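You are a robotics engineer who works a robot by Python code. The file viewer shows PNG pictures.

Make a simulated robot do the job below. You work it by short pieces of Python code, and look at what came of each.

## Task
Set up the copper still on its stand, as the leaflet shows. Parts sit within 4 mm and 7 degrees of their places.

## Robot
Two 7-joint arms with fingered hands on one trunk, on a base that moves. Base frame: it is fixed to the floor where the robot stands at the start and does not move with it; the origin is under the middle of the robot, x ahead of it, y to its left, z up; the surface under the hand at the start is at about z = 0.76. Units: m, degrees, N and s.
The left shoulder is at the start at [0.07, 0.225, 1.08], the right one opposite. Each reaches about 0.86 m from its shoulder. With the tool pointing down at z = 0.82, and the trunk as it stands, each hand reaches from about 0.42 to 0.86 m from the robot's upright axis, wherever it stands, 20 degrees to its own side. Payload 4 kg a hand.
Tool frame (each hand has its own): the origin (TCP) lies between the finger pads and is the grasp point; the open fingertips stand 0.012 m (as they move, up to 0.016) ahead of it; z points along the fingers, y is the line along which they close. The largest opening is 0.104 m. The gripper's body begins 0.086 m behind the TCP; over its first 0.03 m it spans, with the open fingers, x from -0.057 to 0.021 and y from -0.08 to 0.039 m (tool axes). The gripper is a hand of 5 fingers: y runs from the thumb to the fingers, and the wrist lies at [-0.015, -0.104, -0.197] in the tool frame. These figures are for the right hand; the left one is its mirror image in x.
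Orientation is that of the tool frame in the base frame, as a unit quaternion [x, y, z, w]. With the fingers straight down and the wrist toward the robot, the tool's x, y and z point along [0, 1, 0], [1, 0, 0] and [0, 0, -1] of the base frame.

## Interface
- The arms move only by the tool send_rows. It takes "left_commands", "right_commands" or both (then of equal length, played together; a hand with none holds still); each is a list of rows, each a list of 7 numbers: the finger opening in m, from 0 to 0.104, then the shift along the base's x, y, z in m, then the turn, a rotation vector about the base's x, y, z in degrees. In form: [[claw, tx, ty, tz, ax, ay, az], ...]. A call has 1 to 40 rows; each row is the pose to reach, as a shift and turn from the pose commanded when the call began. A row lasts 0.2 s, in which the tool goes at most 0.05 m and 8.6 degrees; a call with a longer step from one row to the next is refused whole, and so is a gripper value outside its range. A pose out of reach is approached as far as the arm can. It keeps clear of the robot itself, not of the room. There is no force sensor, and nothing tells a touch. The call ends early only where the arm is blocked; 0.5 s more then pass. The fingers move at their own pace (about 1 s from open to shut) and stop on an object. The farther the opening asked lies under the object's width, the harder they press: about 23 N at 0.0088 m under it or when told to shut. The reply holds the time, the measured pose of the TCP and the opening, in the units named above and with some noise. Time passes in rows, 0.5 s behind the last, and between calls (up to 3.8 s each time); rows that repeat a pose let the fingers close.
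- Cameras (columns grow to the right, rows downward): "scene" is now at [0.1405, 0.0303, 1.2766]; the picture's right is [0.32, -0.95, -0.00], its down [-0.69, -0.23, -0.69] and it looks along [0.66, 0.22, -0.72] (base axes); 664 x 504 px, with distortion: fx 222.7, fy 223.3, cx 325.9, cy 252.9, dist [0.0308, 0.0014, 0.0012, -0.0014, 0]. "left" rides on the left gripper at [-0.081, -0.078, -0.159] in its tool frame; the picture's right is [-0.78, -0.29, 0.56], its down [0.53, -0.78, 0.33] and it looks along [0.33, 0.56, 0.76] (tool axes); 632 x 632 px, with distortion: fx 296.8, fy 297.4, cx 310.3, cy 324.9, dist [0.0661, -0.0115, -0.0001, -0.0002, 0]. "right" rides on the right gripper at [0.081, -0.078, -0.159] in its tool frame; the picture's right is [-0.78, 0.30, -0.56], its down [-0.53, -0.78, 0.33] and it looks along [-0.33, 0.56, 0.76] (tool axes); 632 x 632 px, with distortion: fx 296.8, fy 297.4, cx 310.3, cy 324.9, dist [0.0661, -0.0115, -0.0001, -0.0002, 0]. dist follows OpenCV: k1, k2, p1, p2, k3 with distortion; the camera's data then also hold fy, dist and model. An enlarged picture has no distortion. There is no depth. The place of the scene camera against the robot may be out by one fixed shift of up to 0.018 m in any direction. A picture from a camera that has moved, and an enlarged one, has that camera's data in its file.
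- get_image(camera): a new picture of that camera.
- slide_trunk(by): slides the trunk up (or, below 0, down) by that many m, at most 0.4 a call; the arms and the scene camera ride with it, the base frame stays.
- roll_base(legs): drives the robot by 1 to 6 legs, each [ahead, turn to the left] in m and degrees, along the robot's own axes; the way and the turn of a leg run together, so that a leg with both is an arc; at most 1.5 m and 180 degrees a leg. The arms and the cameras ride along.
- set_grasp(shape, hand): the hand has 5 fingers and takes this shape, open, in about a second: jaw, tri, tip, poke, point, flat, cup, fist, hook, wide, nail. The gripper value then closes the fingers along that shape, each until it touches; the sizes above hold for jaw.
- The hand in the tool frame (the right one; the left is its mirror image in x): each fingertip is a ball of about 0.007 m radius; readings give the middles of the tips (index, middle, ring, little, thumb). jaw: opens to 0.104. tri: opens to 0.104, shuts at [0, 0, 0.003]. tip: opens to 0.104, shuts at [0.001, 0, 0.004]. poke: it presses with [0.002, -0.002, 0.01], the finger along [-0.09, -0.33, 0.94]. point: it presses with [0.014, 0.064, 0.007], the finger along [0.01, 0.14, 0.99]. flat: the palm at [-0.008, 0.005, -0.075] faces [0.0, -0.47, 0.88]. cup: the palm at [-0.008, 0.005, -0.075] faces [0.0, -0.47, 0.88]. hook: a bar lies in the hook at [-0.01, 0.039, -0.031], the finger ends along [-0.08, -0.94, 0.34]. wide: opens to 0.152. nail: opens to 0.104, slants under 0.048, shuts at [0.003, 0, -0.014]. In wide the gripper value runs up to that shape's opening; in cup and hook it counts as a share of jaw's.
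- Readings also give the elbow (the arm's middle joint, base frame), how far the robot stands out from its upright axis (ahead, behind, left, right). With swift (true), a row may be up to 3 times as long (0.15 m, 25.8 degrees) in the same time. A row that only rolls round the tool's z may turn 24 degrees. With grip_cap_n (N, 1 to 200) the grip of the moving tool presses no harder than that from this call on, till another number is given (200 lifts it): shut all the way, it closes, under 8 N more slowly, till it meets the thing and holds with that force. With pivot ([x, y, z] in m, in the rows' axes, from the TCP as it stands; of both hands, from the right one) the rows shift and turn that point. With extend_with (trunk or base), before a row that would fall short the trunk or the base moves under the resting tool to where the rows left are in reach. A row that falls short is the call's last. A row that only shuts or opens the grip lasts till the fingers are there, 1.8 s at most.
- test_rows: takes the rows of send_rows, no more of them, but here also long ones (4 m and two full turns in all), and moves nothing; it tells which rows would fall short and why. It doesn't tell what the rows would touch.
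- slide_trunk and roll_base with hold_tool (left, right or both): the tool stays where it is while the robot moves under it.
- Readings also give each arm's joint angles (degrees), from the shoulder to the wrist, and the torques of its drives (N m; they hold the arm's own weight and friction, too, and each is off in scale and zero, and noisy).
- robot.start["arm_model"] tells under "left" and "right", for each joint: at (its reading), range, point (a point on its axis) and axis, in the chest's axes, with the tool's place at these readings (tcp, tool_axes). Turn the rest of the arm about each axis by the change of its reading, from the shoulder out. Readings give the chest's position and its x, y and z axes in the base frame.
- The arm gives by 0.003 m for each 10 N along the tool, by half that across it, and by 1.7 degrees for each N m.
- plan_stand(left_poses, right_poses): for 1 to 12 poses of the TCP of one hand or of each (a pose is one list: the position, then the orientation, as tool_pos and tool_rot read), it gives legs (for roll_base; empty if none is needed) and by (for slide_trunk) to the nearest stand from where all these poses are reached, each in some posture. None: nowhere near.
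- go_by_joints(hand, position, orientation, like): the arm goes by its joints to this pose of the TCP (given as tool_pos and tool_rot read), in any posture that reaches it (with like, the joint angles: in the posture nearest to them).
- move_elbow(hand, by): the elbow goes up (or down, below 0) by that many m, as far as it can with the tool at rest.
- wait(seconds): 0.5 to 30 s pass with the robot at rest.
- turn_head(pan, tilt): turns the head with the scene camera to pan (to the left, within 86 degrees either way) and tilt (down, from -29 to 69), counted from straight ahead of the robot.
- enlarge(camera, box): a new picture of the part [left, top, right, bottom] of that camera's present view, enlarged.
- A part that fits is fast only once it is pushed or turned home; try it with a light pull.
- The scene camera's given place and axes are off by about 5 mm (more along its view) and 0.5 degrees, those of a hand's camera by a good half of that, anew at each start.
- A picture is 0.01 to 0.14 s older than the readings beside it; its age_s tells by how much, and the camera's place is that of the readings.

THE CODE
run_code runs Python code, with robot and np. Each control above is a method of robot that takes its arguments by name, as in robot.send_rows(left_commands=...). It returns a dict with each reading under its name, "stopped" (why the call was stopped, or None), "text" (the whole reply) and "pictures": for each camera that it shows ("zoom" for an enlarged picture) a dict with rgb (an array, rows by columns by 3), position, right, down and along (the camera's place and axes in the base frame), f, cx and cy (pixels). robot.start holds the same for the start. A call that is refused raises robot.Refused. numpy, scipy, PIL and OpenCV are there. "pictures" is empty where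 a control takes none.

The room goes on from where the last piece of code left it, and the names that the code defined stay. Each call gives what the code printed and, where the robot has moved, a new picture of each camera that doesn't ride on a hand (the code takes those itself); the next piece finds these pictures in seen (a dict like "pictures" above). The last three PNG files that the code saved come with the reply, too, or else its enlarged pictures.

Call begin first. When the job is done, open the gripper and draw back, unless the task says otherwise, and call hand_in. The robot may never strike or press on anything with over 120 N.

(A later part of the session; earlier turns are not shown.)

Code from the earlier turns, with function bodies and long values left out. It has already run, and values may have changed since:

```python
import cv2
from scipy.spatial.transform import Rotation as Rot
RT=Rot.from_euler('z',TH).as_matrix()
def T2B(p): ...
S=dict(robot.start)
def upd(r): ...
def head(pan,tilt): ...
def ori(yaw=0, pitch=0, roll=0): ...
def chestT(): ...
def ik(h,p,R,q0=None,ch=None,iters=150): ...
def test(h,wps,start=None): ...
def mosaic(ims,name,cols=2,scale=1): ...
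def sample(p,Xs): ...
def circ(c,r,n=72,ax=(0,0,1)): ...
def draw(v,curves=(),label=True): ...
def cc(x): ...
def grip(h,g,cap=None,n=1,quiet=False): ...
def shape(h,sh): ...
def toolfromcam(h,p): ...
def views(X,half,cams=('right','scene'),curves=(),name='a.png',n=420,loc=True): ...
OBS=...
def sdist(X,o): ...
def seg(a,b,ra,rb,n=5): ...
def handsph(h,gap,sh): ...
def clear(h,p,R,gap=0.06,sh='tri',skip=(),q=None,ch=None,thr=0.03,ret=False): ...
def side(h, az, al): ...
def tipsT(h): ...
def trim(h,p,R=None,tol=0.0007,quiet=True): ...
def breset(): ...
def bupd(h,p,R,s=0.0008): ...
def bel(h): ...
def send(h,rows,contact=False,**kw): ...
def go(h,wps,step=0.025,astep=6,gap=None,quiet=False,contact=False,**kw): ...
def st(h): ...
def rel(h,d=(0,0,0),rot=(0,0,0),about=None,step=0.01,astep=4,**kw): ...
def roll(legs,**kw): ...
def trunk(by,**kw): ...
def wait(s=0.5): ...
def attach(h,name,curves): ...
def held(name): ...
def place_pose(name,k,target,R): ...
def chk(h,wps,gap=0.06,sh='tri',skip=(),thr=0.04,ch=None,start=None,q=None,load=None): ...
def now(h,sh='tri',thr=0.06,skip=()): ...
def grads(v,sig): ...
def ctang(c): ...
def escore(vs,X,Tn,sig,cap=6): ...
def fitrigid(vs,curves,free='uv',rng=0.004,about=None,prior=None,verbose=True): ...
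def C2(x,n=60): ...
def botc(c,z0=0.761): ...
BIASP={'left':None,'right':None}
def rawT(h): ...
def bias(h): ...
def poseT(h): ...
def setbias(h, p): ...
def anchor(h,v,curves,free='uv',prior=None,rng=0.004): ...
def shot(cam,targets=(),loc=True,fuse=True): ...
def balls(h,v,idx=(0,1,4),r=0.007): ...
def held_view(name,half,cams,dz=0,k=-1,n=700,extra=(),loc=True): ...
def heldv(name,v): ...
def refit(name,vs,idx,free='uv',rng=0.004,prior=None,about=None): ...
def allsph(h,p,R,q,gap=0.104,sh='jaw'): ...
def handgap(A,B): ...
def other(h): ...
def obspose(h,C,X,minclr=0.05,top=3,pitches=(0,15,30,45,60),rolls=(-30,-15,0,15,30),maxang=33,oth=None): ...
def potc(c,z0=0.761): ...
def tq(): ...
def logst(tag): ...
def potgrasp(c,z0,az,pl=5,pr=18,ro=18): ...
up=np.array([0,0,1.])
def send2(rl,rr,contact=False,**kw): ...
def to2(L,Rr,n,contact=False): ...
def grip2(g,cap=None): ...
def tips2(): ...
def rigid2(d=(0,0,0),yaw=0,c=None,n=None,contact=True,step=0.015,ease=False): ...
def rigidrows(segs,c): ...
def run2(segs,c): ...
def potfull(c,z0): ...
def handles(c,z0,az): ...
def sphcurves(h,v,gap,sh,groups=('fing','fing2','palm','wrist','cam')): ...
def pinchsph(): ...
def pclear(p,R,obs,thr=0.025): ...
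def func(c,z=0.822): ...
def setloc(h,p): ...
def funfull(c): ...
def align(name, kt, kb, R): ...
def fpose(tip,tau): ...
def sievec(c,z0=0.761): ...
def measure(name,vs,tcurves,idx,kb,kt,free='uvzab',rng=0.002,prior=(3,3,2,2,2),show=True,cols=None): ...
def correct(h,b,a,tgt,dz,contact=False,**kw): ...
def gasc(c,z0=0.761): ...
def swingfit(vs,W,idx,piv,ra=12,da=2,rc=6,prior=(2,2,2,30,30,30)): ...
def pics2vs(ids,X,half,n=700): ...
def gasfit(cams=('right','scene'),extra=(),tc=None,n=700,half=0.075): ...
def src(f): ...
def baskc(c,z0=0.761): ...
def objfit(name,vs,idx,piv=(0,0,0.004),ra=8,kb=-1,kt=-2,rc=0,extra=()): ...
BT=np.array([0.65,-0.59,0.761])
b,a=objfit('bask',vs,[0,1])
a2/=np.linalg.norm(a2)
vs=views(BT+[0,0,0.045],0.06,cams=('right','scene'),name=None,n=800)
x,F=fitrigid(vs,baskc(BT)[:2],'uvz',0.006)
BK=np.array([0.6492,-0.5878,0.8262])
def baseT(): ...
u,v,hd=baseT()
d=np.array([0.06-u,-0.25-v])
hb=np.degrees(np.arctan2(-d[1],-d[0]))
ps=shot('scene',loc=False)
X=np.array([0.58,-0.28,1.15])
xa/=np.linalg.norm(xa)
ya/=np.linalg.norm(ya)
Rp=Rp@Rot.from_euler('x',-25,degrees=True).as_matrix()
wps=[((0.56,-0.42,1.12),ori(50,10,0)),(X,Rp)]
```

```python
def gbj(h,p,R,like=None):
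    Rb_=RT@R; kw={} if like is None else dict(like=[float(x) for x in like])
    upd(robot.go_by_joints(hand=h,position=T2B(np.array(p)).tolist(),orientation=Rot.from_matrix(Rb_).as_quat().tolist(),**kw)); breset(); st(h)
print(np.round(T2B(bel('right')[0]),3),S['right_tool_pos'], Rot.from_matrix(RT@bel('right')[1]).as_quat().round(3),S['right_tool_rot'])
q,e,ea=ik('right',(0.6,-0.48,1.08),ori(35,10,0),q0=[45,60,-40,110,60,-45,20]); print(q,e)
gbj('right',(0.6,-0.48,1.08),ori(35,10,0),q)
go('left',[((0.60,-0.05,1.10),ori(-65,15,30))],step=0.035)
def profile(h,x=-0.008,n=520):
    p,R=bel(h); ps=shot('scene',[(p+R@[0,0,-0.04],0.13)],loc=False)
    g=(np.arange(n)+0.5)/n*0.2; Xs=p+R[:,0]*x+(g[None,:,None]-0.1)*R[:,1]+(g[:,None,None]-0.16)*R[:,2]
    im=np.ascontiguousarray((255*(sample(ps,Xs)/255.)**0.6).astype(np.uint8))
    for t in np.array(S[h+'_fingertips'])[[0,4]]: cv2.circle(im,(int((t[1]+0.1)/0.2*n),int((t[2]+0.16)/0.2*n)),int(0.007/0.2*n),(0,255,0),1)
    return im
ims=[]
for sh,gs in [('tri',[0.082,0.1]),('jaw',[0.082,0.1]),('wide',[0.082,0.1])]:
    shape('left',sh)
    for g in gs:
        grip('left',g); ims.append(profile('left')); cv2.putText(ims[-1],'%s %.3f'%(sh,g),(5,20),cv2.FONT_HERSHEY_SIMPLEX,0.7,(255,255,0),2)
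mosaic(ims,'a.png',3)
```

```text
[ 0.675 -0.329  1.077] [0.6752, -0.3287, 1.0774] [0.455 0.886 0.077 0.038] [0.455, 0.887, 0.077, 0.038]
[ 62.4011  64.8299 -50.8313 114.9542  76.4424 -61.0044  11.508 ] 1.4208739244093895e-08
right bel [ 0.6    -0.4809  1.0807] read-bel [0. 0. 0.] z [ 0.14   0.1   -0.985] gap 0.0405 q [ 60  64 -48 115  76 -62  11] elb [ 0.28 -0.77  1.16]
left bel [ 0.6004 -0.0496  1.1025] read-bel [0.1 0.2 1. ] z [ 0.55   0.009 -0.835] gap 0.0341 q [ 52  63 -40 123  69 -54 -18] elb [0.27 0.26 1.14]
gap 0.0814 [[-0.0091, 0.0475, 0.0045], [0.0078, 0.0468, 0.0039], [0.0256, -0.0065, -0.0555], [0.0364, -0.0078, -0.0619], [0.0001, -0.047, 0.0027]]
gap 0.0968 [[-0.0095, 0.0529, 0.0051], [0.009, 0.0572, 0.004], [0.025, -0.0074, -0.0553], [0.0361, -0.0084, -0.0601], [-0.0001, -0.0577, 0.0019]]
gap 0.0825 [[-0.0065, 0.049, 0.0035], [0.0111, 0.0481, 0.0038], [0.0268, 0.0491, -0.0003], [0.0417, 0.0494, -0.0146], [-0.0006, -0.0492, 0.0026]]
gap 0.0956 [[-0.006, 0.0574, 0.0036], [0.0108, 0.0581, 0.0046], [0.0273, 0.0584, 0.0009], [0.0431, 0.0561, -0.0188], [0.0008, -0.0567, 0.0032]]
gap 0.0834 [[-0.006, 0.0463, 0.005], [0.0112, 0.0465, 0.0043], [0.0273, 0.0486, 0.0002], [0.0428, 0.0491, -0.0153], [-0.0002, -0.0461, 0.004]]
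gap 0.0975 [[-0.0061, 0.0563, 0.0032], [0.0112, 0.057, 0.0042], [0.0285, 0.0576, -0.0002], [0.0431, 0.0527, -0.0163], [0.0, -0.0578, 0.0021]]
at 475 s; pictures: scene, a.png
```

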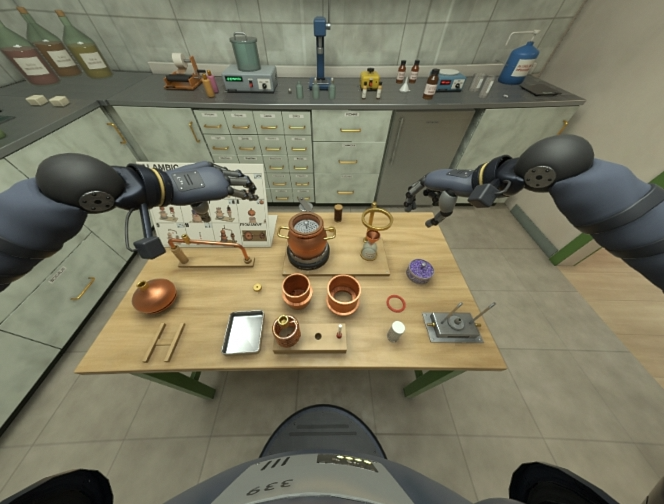

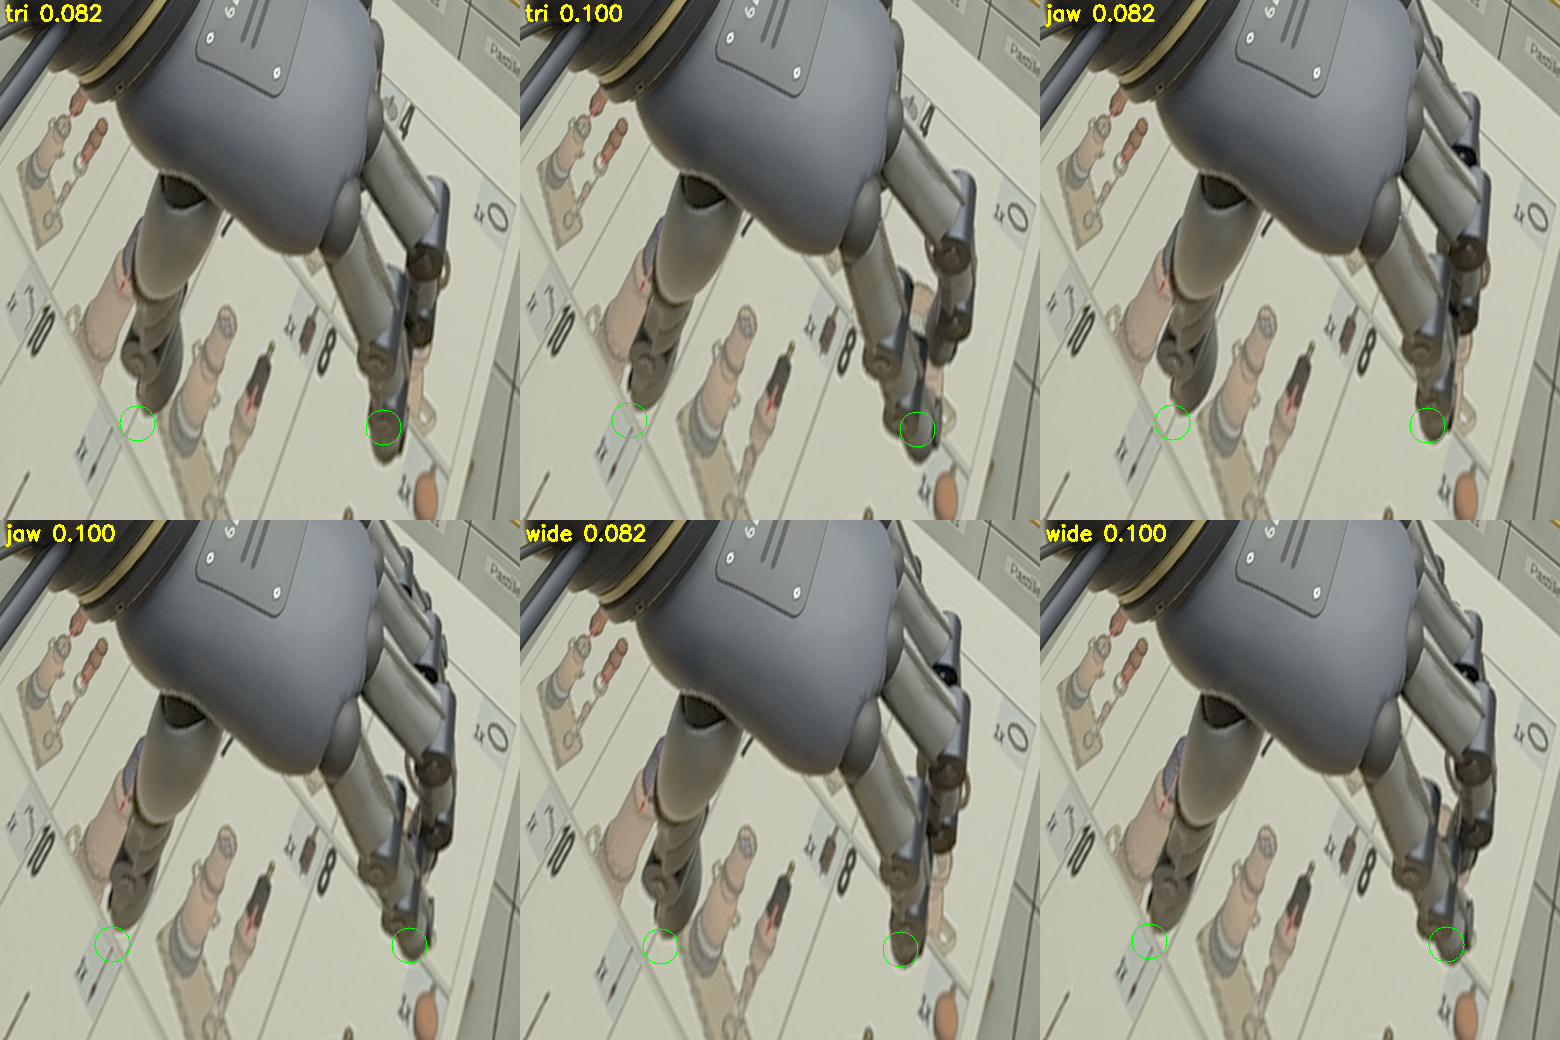

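```python
for o in [(-62,10,-30),(-55,15,-30),(-55,15,-20)]:
    R=ori(*o); print(o,R[:,0].round(2),test('left',[((0.62,-0.03,1.08),R)])[:150]); chk('left',[((0.62,-0.03,1.08),R)],0.1,'jaw')
```

```text
(-62, 10, -30) [ 0.81  0.33 -0.49] every row is in reach
left fingertips at the last pose, as now bent (base frame): [[0.628, 0.147, 1.088], [0.638, 0.157, 1.079], [0.65, 0.169, 1.074],
rows 6 ik err 0.0000 q [ 66.  44. -46.  68. 116. -90. -32.] []
(-55, 15, -30) [ 0.78  0.39 -0.48] every row is in reach
left fingertips at the last pose, as now bent (base frame): [[0.632, 0.152, 1.093], [0.642, 0.163, 1.084], [0.652, 0.176, 1.079]
rows 6 ik err 0.0000 q [ 58.  47. -37.  76. 114. -83. -28.] []
(-55, 15, -20) [ 0.82  0.47 -0.33] every row is in reach
left fingertips at the last pose, as now bent (base frame): [[0.632, 0.152, 1.091], [0.642, 0.164, 1.085], [0.653, 0.178, 1.083]
rows 5 ik err 0.0000 q [ 57.  51. -38.  85. 109. -76. -27.] []
at 475 s; pictures: scene
```

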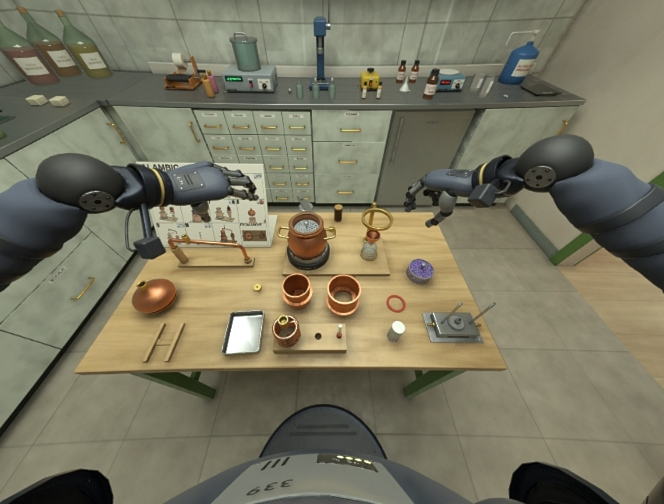

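```python
go('left',[((0.62,-0.03,1.08),ori(-55,15,-30))],step=0.035)
ims=[]
for sh,gs in [('wide',[0.1,0.112]),('tri',[0.1,0.082,0.06,0.01])]:
    if sh!='wide': shape('left',sh)
    for g in gs:
        grip('left',g,n=3); ims.append(profile('left',x=-0.004)); cv2.putText(ims[-1],'%s %.3f'%(sh,g),(5,20),cv2.FONT_HERSHEY_SIMPLEX,0.7,(255,255,0),2)
mosaic(ims,'a.png',3)
```

```text
left bel [ 0.6197 -0.0308  1.0792] read-bel [-0.1 -0.4 -0.4] z [-0.279 -0.47  -0.837] gap 0.1019 q [ 58  47 -39  76 115 -82 -28] elb [0.34 0.21 1.12]
gap 0.1019 [[-0.0061, 0.0563, 0.0032], [0.0112, 0.057, 0.0042], [0.0285, 0.0576, -0.0002], [0.0431, 0.0527, -0.0163], [0.0005, -0.0579, 0.0018]]
gap 0.1099 [[-0.0059, 0.058, 0.0027], [0.011, 0.0624, 0.0016], [0.0282, 0.0633, -0.0021], [0.0426, 0.0602, -0.0211], [0.0001, -0.0636, -0.0012]]
gap 0.1003 [[-0.0088, 0.0575, 0.0029], [0.0097, 0.0567, 0.0043], [0.0252, -0.0074, -0.0547], [0.0365, -0.0081, -0.0616], [-0.0001, -0.0567, 0.0019]]
gap 0.0832 [[-0.0094, 0.0479, 0.0044], [0.0091, 0.0482, 0.0042], [0.0251, -0.0071, -0.0561], [0.0365, -0.0081, -0.0616], [0.0002, -0.0486, 0.0026]]
gap 0.061 [[-0.0087, 0.0386, 0.0026], [0.0092, 0.0373, 0.0042], [0.0251, -0.0071, -0.0561], [0.0365, -0.0081, -0.0616], [0.0, -0.0367, 0.0038]]
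gap 0.0093 [[-0.0093, 0.0125, 0.0034], [0.009, 0.0116, 0.0035], [0.0251, -0.0071, -0.0561], [0.0365, -0.0081, -0.0616], [0.0007, -0.0127, 0.0031]]
at 486 s; pictures: scene, a.png
```

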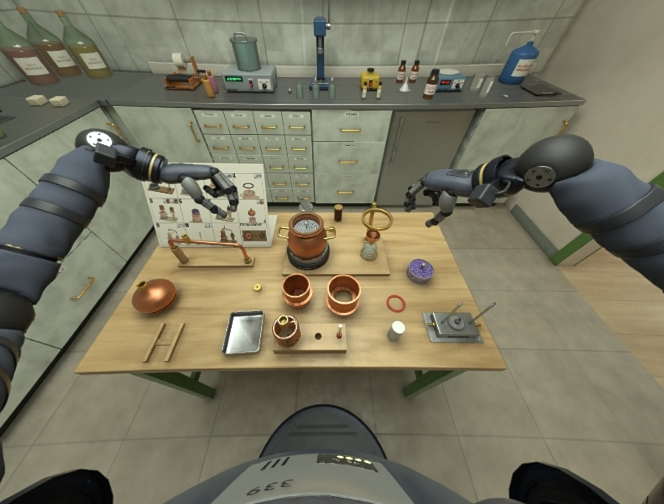

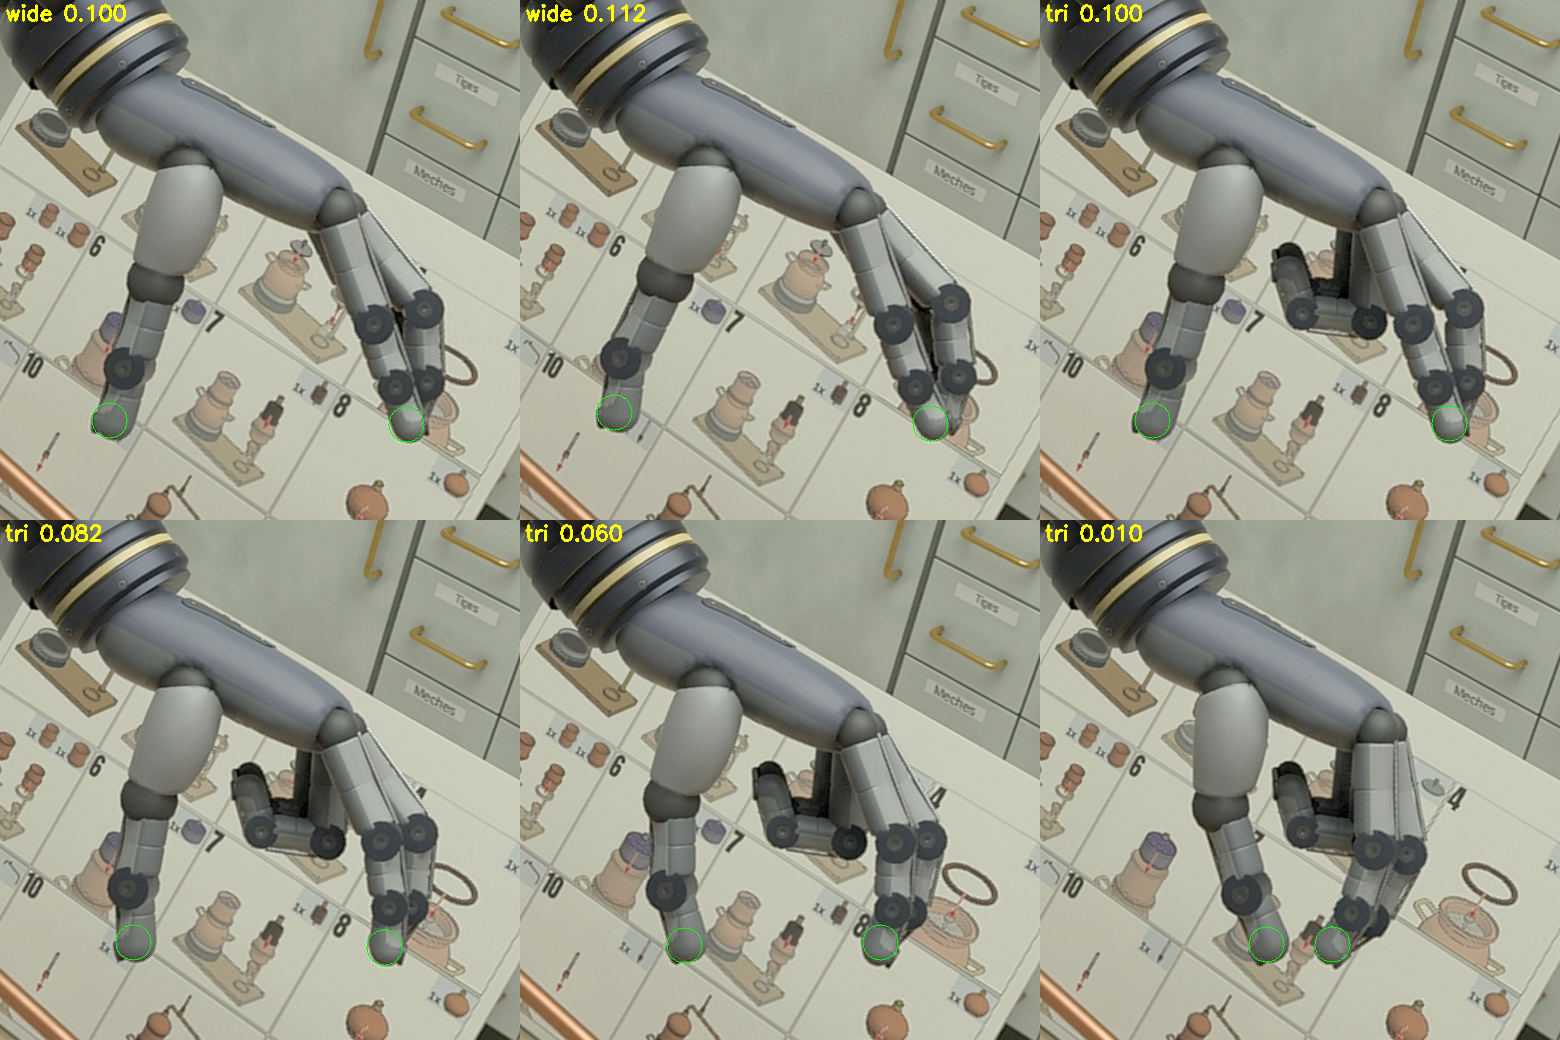

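```python
CU=np.array([0.5545,-0.1733,0.761]); CO=np.array([0.5447,-0.3157,0.761])
def cupc(c):
    c=np.array(c,float); return [circ(c+[0,0,0.0895],0.0409,60),circ(c+[0,0,0.0895],0.0375,60),circ(c+[0,0,0.0484],0.0468,60),np.array([c+[0,0,0.0895]]),np.array([c])]
def colc(c):
    c=np.array(c,float); return [circ(c+[0,0,0.0848],0.0497,72),circ(c+[0,0,0.0848],0.0452,72),circ(c+[0,0,0.0182],0.0529,72),np.array([c+[0,0,0.0848]]),np.array([c])]
go('left',[((0.60,0.02,1.04),ori(-65,25,0))],step=0.035)
v1=views(CU+[0,0,0.045],0.07,cams=('left','right','scene'),name=None,n=620); v2=views(CO+[0,0,0.045],0.07,cams=('left','right','scene'),name=None,n=620)
mosaic([draw(v,cupc(CU)) for v in v1]+[draw(v,colc(CO)) for v in v2],'a.png',3)
```

```text
left bel [0.6002 0.0202 1.0398] read-bel [ 0.1  0.1 -0.1] z [ 0.176 -0.384 -0.906] gap 0.0089 q [ 38  62 -28  94 116 -63 -54] elb [0.24 0.26 1.1 ]
left loc 75 of 96 [-0.8  1.   0.2] [ 0.06 -0.03  0.02]
right loc 277 of 336 [0.9 0.5 0.1] [-0.06 -0.02  0.02]
scene loc 253 of 292 [-1.   1.3 -0.2] [ 0.01  0.01 -0.01]
left loc 75 of 101 [-0.4  0.3 -0.1] [ 0.04 -0.04  0.02]
right loc 265 of 321 [0.4 0.3 0.1] [-0.06 -0.02  0.02]
scene loc 262 of 303 [-1.   1.2 -0.1] [ 0.01  0.01 -0.01]
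at 487 s; pictures: scene, a.png
```

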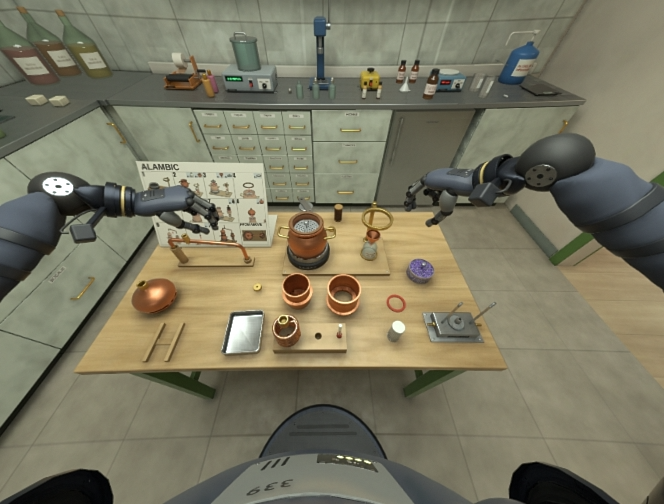

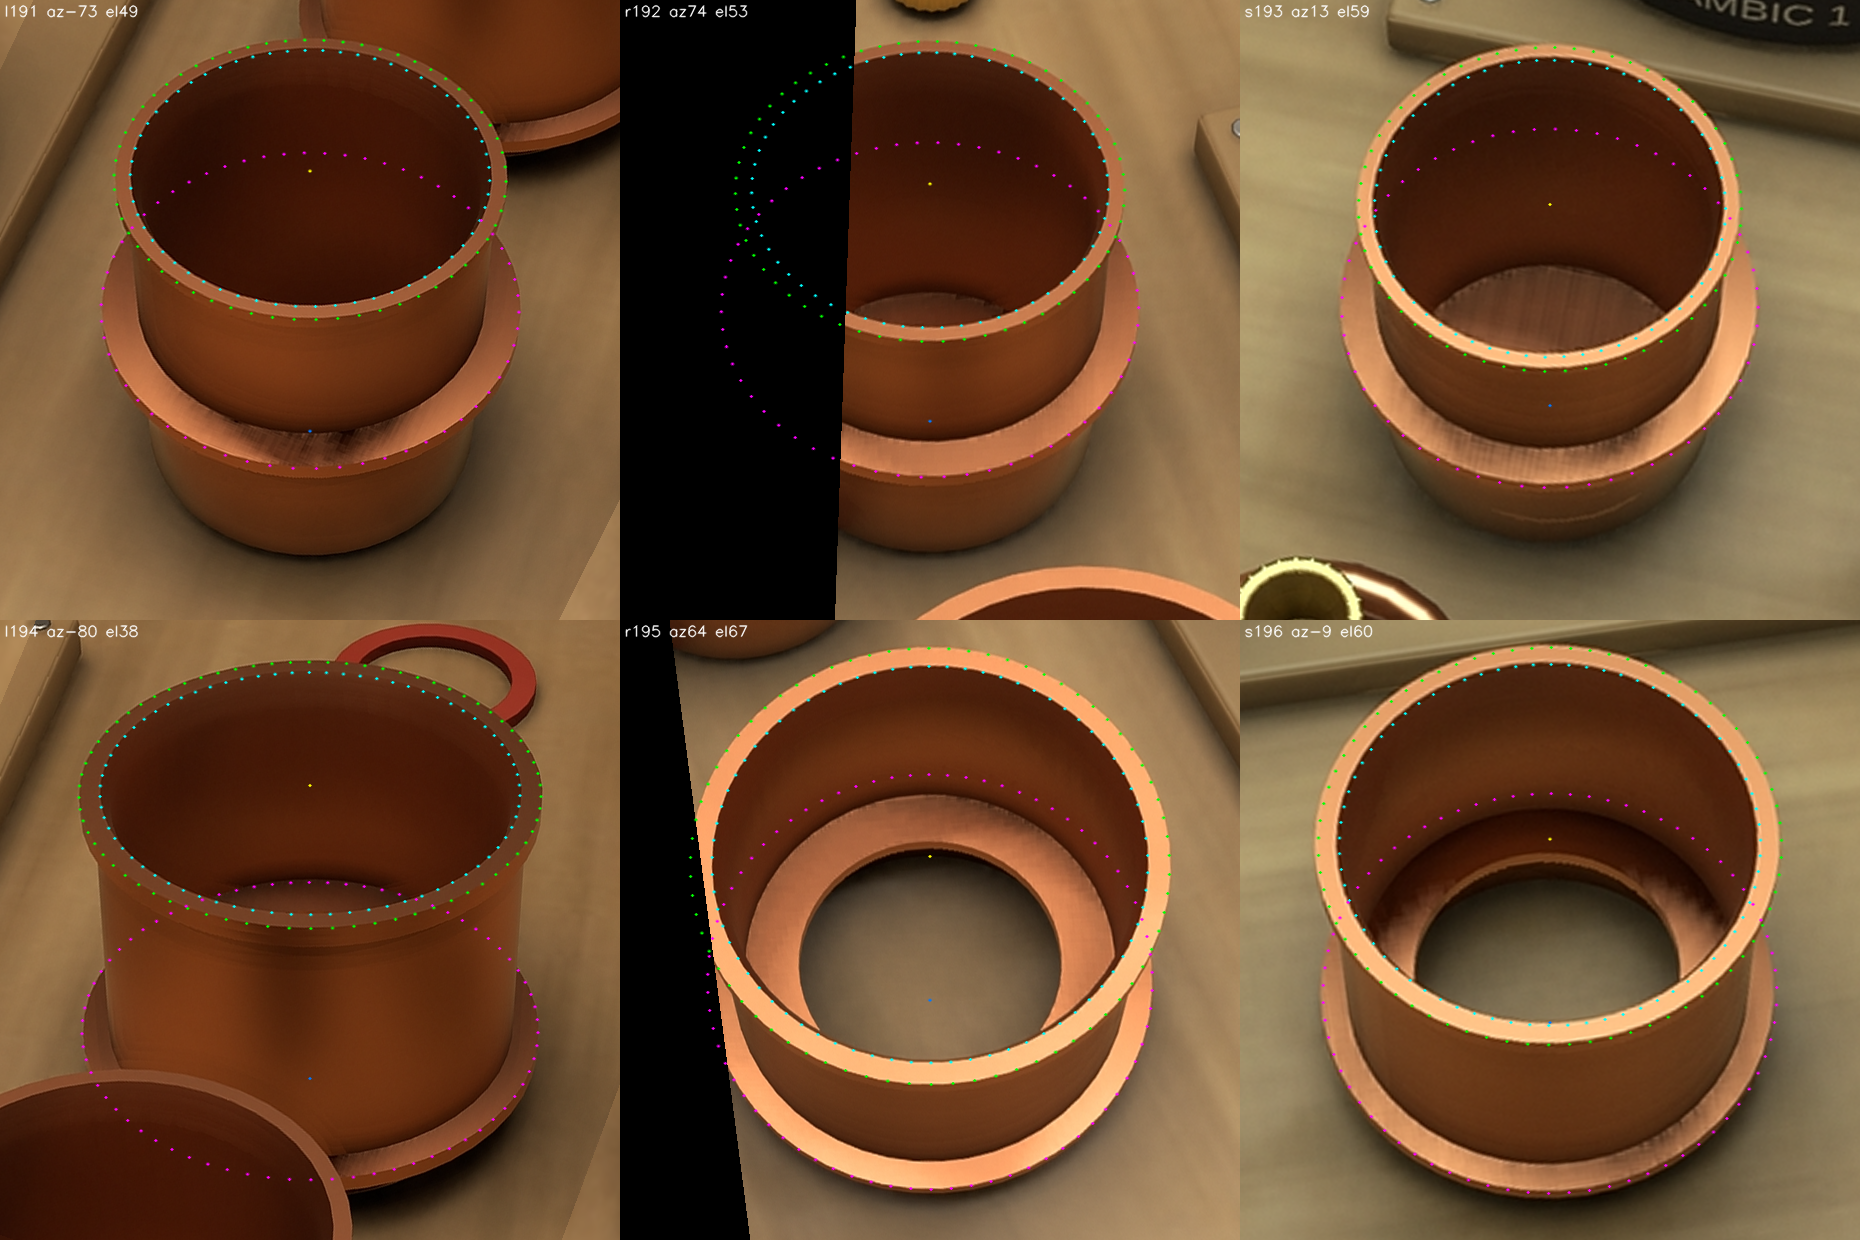

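```python
go('left',[((0.60,0.08,1.08),ori(-60,20,0))],step=0.035)
grip('right',0.104)
Rc_=ori(35); pc=CU+[0,0,0.0895-0.012]-Rc_@[0,0.001,0.004]
wps=[((0.57,-0.25,1.0),Rc_),(pc+[0,0,0.045],Rc_),(pc,Rc_)]
chk('right',wps,0.104,'tri',skip=('cup',),thr=0.05); print(test('right',wps)[:60])
go('right',wps[:2],step=0.03)
vs=views(CU+[0,0,0.07],0.075,cams=('right','left','scene'),name=None,n=640)
anchor('right',vs[0],cupc(CU)[:3],rng=0.003)
mosaic([draw(v,cupc(CU)) for v in vs],'a.png',3)
```

```text
left bel [0.5996 0.0797 1.0802] read-bel [-0.8 -0.7  0.5] z [ 0.171 -0.297 -0.939] gap 0.0089 q [ 43  67 -26  92 115 -69 -49] elb [0.23 0.27 1.13]
gap 0.1039 [[0.0092, 0.0593, 0.0032], [-0.0077, 0.0599, 0.0033], [-0.0253, -0.007, -0.0546], [-0.0364, -0.0082, -0.0625], [0.0009, -0.06, 0.0021]]
rows 16 ik err 0.0000 q [ 56.  16. -83.  97.  30. -65.  50.] [(45, 'pot', 'fing2', 10), (49, 'heater', 'fing2', 15)]
every row is in reach
right fingertips at the last pose, as 
right bel [ 0.5541 -0.1722  0.8861] read-bel [ 0.3  1.  -0.9] z [-0.001 -0.003 -1.   ] gap 0.1039 q [ 56  15 -76 101  32 -72  46] elb [ 0.4  -0.55  1.05]
right loc 194 of 241 [ 0.4 -0.4  0.2] [-0.06  0.1  -0.04]
left loc 71 of 99 [-0.1  0.4  0.3] [0.03 0.05 0.01]
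scene loc 251 of 307 [-0.5  1.2 -0.6] [ 0.    0.02 -0.01]
fit uv [-0.07  0.11] score 0.548 (was 0.537)
bias [ 1.1 -0.8 -0.5] [-0.1 -1.6  1.6]
at 493 s; pictures: scene, a.png
```

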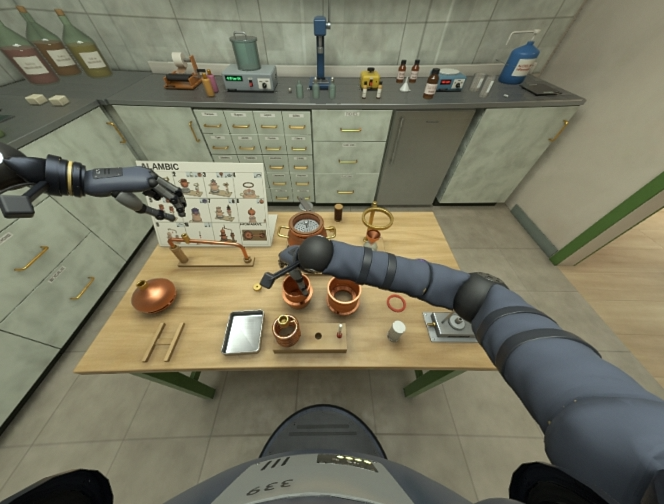

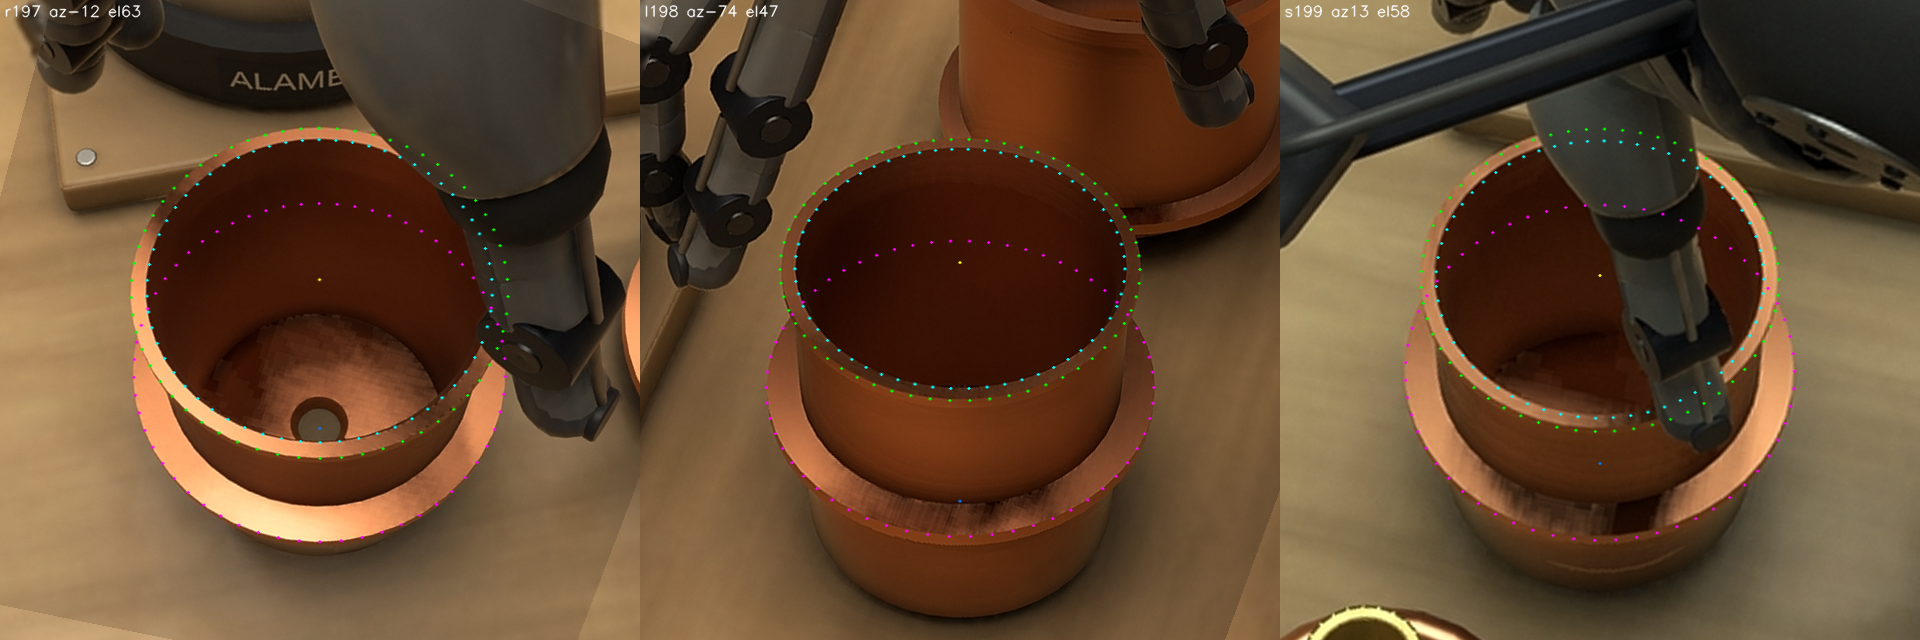

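```python
go('right',[(pc,Rc_)],step=0.012)
grip('right',0.086,cap=14); grip('right',0.066,cap=14); wait(0.5); print(S['right_finger_gap'],S['right_fingertips'])
attach('right','cup',cupc(CU))
rel('right',(0,0,0.010),step=0.004)
vs=views(CU+[0,0,0.065],0.075,cams=('right','left','scene'),name=None,n=640)
b,a=objfit('cup',vs,[0,1,2],ra=4)
```

```text
right bel [ 0.5537 -0.1741  0.8427] read-bel [ 0.1 -0.9  0.7] z [ 0.002  0.002 -1.   ] gap 0.1039 q [ 52  16 -78  98  28 -67  46] elb [ 0.39 -0.55  1.02]
gap 0.0858 [[0.0093, 0.047, 0.0053], [-0.0092, 0.0471, 0.0035], [-0.0256, -0.0073, -0.06], [-0.0363, -0.0068, -0.0658], [0.0006, -0.0437, 0.0046]]
gap 0.0773 [[0.008, 0.0458, 0.0041], [-0.0087, 0.0445, 0.0039], [-0.0256, -0.0053, -0.0652], [-0.037, -0.0057, -0.0699], [0.0003, -0.0441, 0.0033]]
0.0773 [[0.008, 0.0458, 0.0041], [-0.0087, 0.0445, 0.0039], [-0.0256, -0.0053, -0.0652], [-0.037, -0.0057, -0.0699], [0.0003, -0.0441, 0.0033]]
right bel [ 0.5534 -0.1745  0.8528] read-bel [-1.2 -1.7  0.6] z [ 0.003  0.004 -1.   ] gap 0.0773 q [ 53  16 -78  99  28 -68  46] elb [ 0.39 -0.55  1.03]
right loc 147 of 195 [-0.6 -0.6  0.5] [-0.02 -0.08 -0.04]
left loc 62 of 93 [-0.  -0.   0.1] [ 0.03  0.05 -0.01]
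scene loc 241 of 298 [-0.8  0.8 -0.4] [ 0.01  0.01 -0.  ]
swing score 0.382 pivot shift [0.5 1.4 0.3]
499.2 bottom [ 0.5522 -0.1722  0.772 ] tilt [ 1.2 -0.6] top in tool [ 0.8  2.5 -8.1] gap 0.0773
at 499 s; pictures: scene, a.png
```

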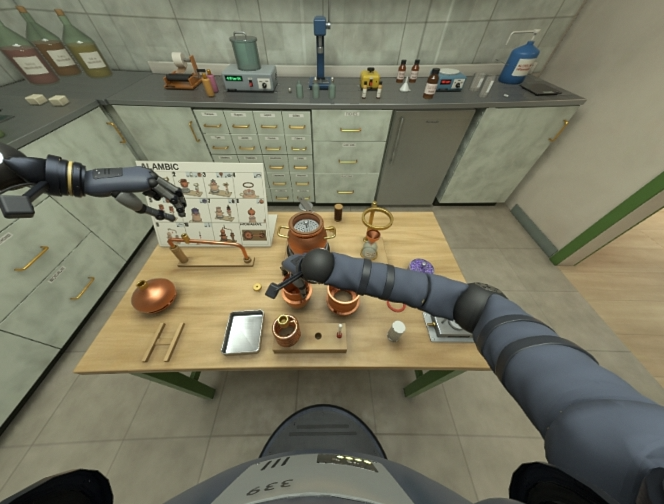

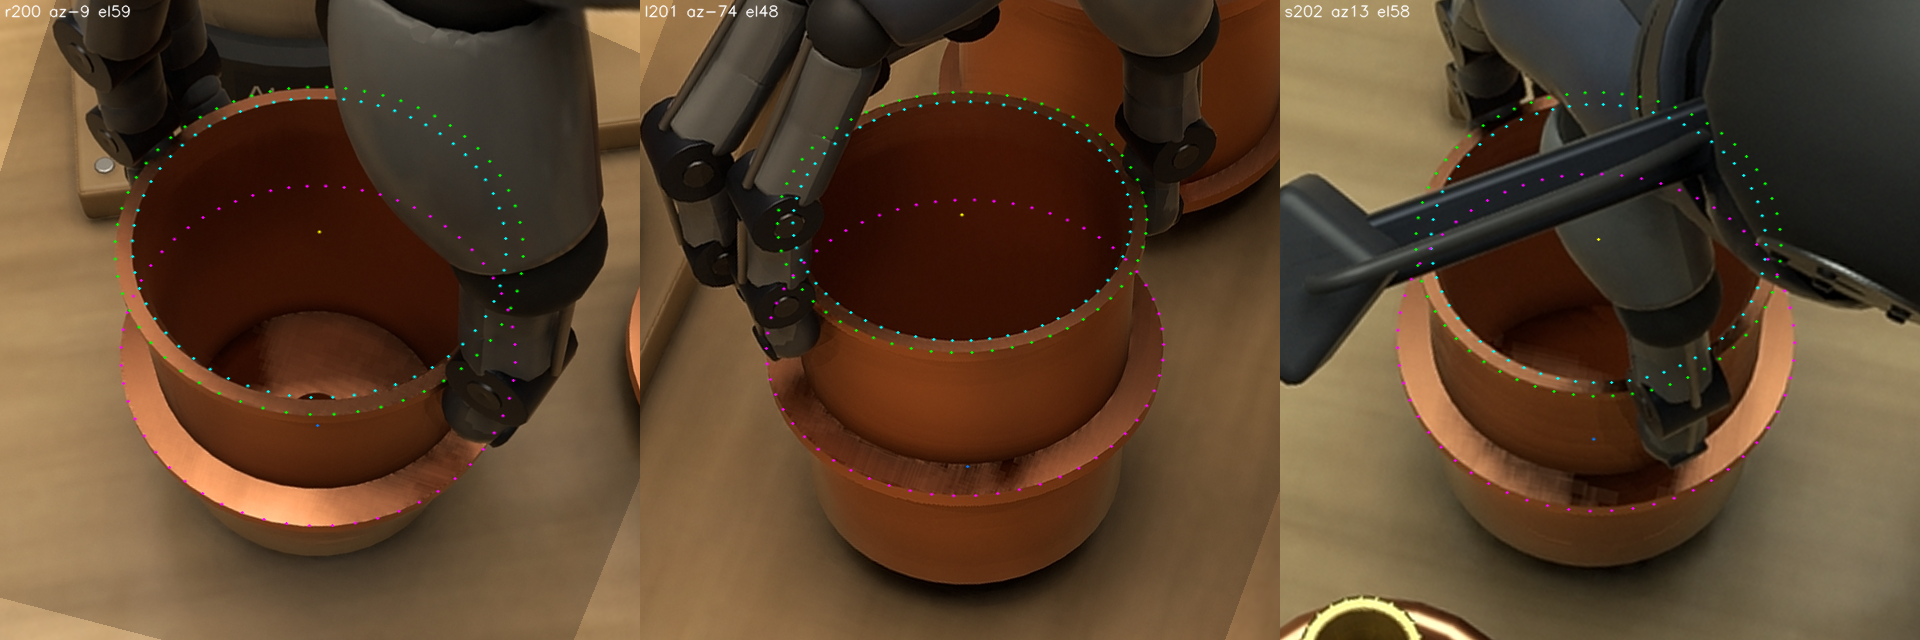

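```python
wait(4)
vs=views(CU+[0,0,0.065],0.075,cams=('right','left'),name=None,n=640)
b,a=objfit('cup',vs,[0,1,2],ra=2)
RG=np.array([0.7325,-0.4235,0.9545]); CUT=RG+[0,0,-0.0484+0.003]
R1=align('cup',-2,-1,ori(35)); p1=place_pose('cup',-1,RG+[0,0,0.012],R1); print(p1)
p,R=bel('right')
wps=[(p+[0,0,0.12],R),((0.57,-0.22,1.05),R1),(p1+[0,0,0.015],R1),(p1,R1)]
chk('right',wps,0.08,'tri',skip=('cup',),load='cup',thr=0.05); print(test('right',wps)[:60])
q,e,_=ik('right',p1,R1); B=allsph('right',p1,R1,q)
for C in [(0.62,-0.15,1.10),(0.58,-0.2,1.05),(0.7,-0.12,1.12),(0.66,-0.12,1.08),(0.62,-0.1,1.15)]:
    print(C); o=obspose('left',C,RG,oth=B,top=2)
```

```text
right loc 146 of 198 [-0.4 -0.3  0.3] [-0.03 -0.06 -0.06]
left loc 62 of 91 [0.1 0.1 0.1] [ 0.04  0.06 -0.01]
swing score 0.447 pivot shift [-0.1  0.1 -0.2]
503.2 bottom [ 0.5524 -0.1722  0.7719] tilt [ 0.9 -0.6] top in tool [ 1.   2.4 -7.9] gap 0.0773
[ 0.7313 -0.4257  1.0481]
rows 18 ik err 0.0000 q [ 80.  39. -71.  79.  77. -64.   3.] [(11, 'ring', 'LOAD', 17), (41, 'table', 'LOAD', 0), (44, 'col', 'LOAD', 0)]
every row is in reach
right fingertips at the last pose, as 
(0.62, -0.15, 1.1)
(-60, 45, 0) [ 0.771 -0.253  1.043] [ 52.  15. -34.  65.  95. -44. -57.] hand gap 0.081
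(-75, 45, 15) [ 0.771 -0.261  1.062] [ 54.  13. -33.  65.  97. -46. -68.] hand gap 0.071
(0.58, -0.2, 1.05)
(0.7, -0.12, 1.12)
(-105, 0, 30) [ 0.823 -0.232  1.024] [  86.   -5.  -46.    7.   87.  -70. -113.] hand gap 0.091
(0.66, -0.12, 1.08)
(-90, 30, 30) [ 0.807 -0.234  1.035] [ 62.  11. -35.  49.  95. -56. -88.] hand gap 0.087
(-90, 45, 15) [ 0.778 -0.266  1.042] [ 64.   4. -25.  35. 105. -69. -92.] hand gap 0.063
(0.62, -0.1, 1.15)
(-60, 15, 0) [ 0.746 -0.159  1.018] [ 65.  26. -49.  68.  85. -62. -35.] hand gap 0.159
(-60, 30, 0) [ 0.761 -0.185  1.052] [ 60.  24. -40.  68.  90. -54. -42.] hand gap 0.139
at 503 s; pictures: scene, a.png
```

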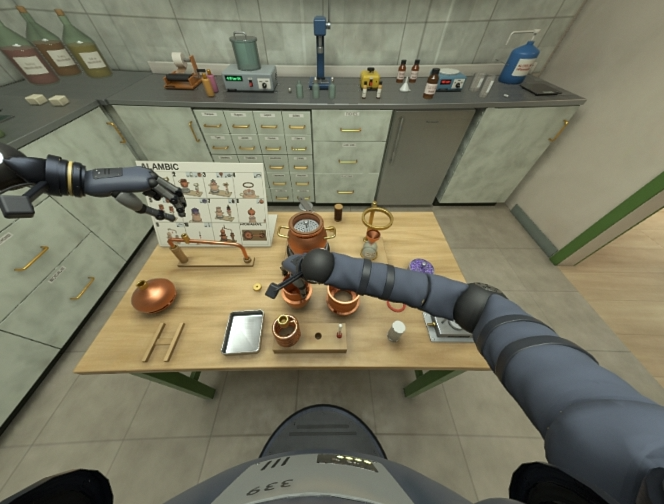

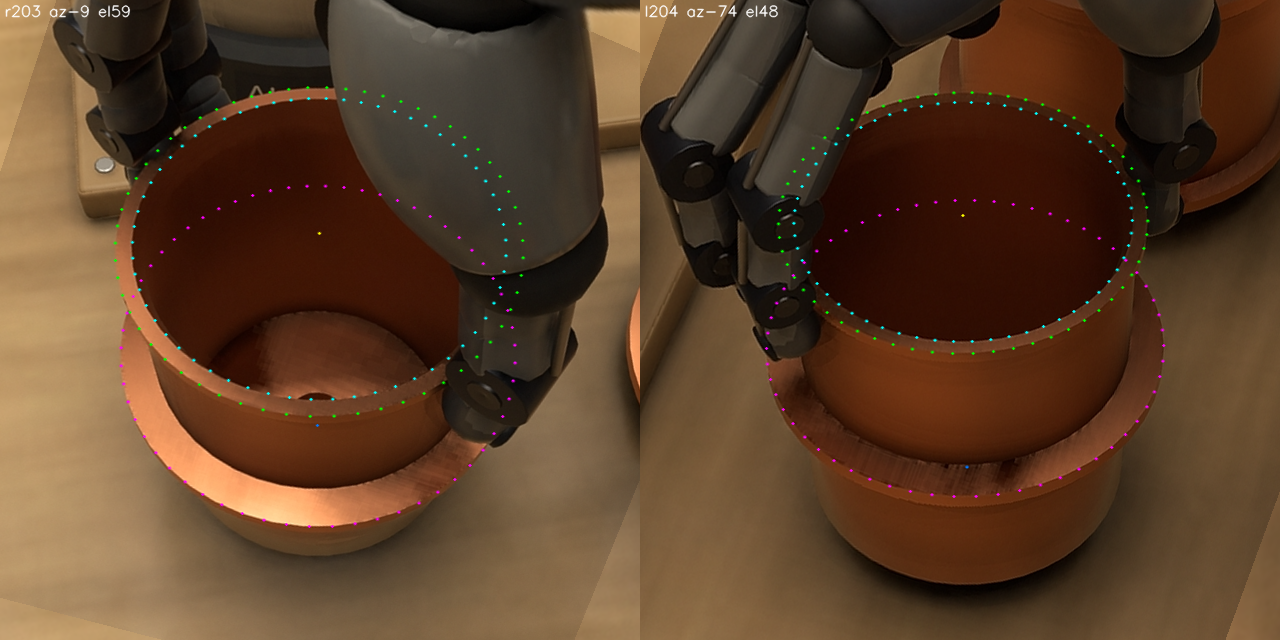

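```python
go('right',wps[:1],step=0.015) and go('right',wps[1:3],step=0.025)
OBS.pop('cup')
OL=((0.74,-0.16,1.06),ori(-62,30,0))
chk('left',[OL],0.01,'tri'); print(test('left',[OL])[:60])
print(handgap(allsph('left',*OL,ik('left',*OL)[0]),allsph('right',*bel('right'),S['right_joint angles'])))
go('left',[OL],step=0.03)
go('right',wps[3:],step=0.008)
RINGC=[circ(RG,0.0423,60),circ(RG+[0,0,0.0005],0.048,60)]
vs=views(RG+[0,0,0.04],0.085,cams=('right','left','scene'),name=None,n=640)
mosaic([draw(v,RINGC+heldv('cup',v)) for v in vs],'a.png',3)
```

```text
right bel [ 0.5529 -0.1753  0.9735] read-bel [ 0.1 -0.6  0.2] z [ 0.005  0.005 -1.   ] gap 0.0773 q [ 64  15 -71 106  40 -82  46] elb [ 0.42 -0.54  1.08]
right bel [ 0.731  -0.4261  1.0638] read-bel [-0.2 -0.2  0.3] z [ 0.022 -0.003 -1.   ] gap 0.0773 q [ 72  35 -53  79  68 -74   0] elb [ 0.4  -0.65  1.15]
rows 10 ik err 0.0000 q [ 56.  26. -33.  74.  89. -60. -43.] []
every row is in reach
left fingertips at the last pose, as n
0.16381518636707
left bel [ 0.7388 -0.1605  1.0599] read-bel [-0.7 -0.3 -0.1] z [ 0.236 -0.439 -0.867] gap 0.0089 q [ 59  30 -41  74  94 -55 -42] elb [0.39 0.13 1.09]
right bel [ 0.7309 -0.4257  1.0476] read-bel [-0.6 -0.  -0.8] z [ 0.021 -0.004 -1.   ] gap 0.0774 q [ 71  35 -54  79  68 -72   0] elb [ 0.4  -0.65  1.15]
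right loc 194 of 235 [-0.5  0.3 -0.9] [0.   0.02 0.02]
left loc 16 of 23 [-0.8  0.2 -0.4] [ 0.   -0.01 -0.  ]
scene loc 237 of 288 [-0.6  1.  -0.5] [ 0.01  0.01 -0.  ]
at 512 s; pictures: scene, a.png
```

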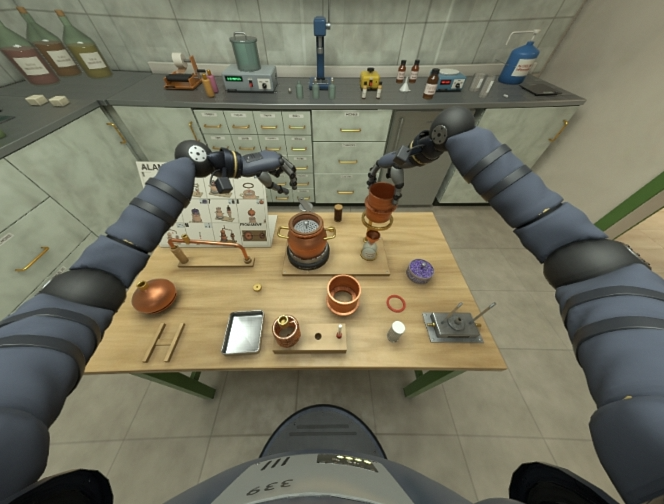

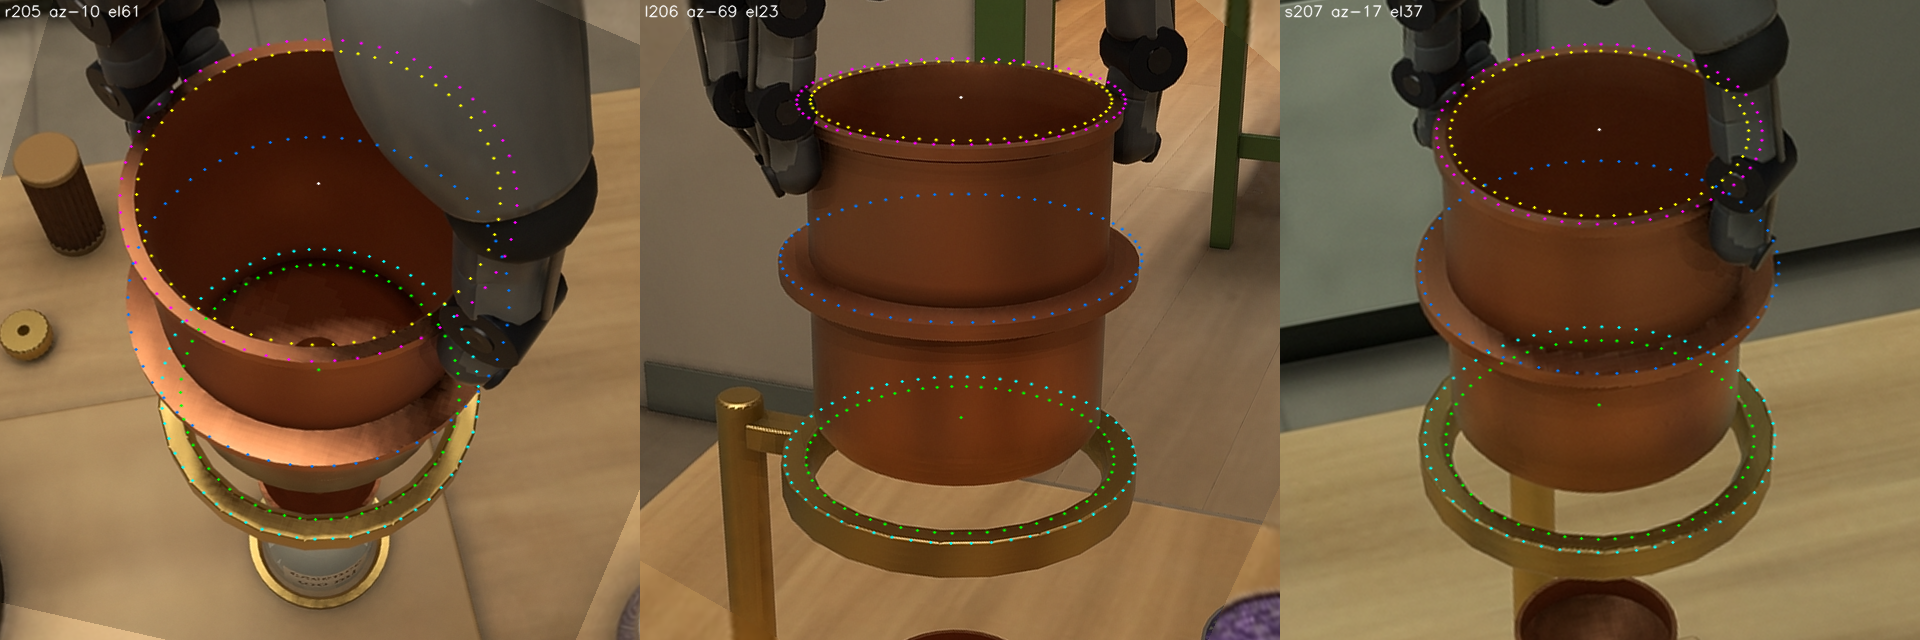

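```python
b,a=measure('cup',vs,RINGC,[0,1,2],-1,-2,show=False)
CUT=RG+[0,0,-0.0435]
correct('right',b,a,CUT,0.050,step=0.006); rel('right',(0,0,-0.044),step=0.007)
vs=views(RG+[0,0,0.01],0.075,cams=('right','left','scene'),name=None,n=640)
mosaic([draw(v,RINGC[1:]+heldv('cup',v)) for v in vs],'a.png',3)
```

```text
fit uv [-0.27  0.4 ] score 0.401 (was 0.351)
bias [-0.7 -1.  -1.4] [ 0.8 -0.4  0.3]
fit uv [ 0.61 -0.94] score 0.398 (was 0.277)
fit uv [1.48 0.92] score 0.438 (was 0.292)
fit uvzab [ 0.03  0.36 -0.86 -0.   -0.49] score 0.446 (was 0.277)
ref [ 0.7329 -0.423   0.9645] tilt [-0.43 -0.06]
right bel [ 0.7312 -0.4261  1.0433] read-bel [-0.  -0.3 -1.2] z [ 0.012 -0.008 -1.   ] gap 0.0774 q [ 71  35 -54  78  68 -72   0] elb [ 0.4  -0.65  1.14]
right bel [ 0.7313 -0.4261  0.999 ] read-bel [ 0.5 -0.  -1. ] z [ 0.011 -0.009 -1.   ] gap 0.0774 q [ 66  35 -55  78  66 -68  -1] elb [ 0.39 -0.65  1.12]
right loc 143 of 199 [ 0.1  0.4 -0.1] [-0.01  0.05 -0.03]
left loc 14 of 23 [-1.2  0.8 -0.3] [-0.02 -0.03 -0.03]
scene loc 238 of 284 [-0.9  0.6 -0.2] [ 0.    0.   -0.01]
at 514 s; pictures: scene, a.png
```

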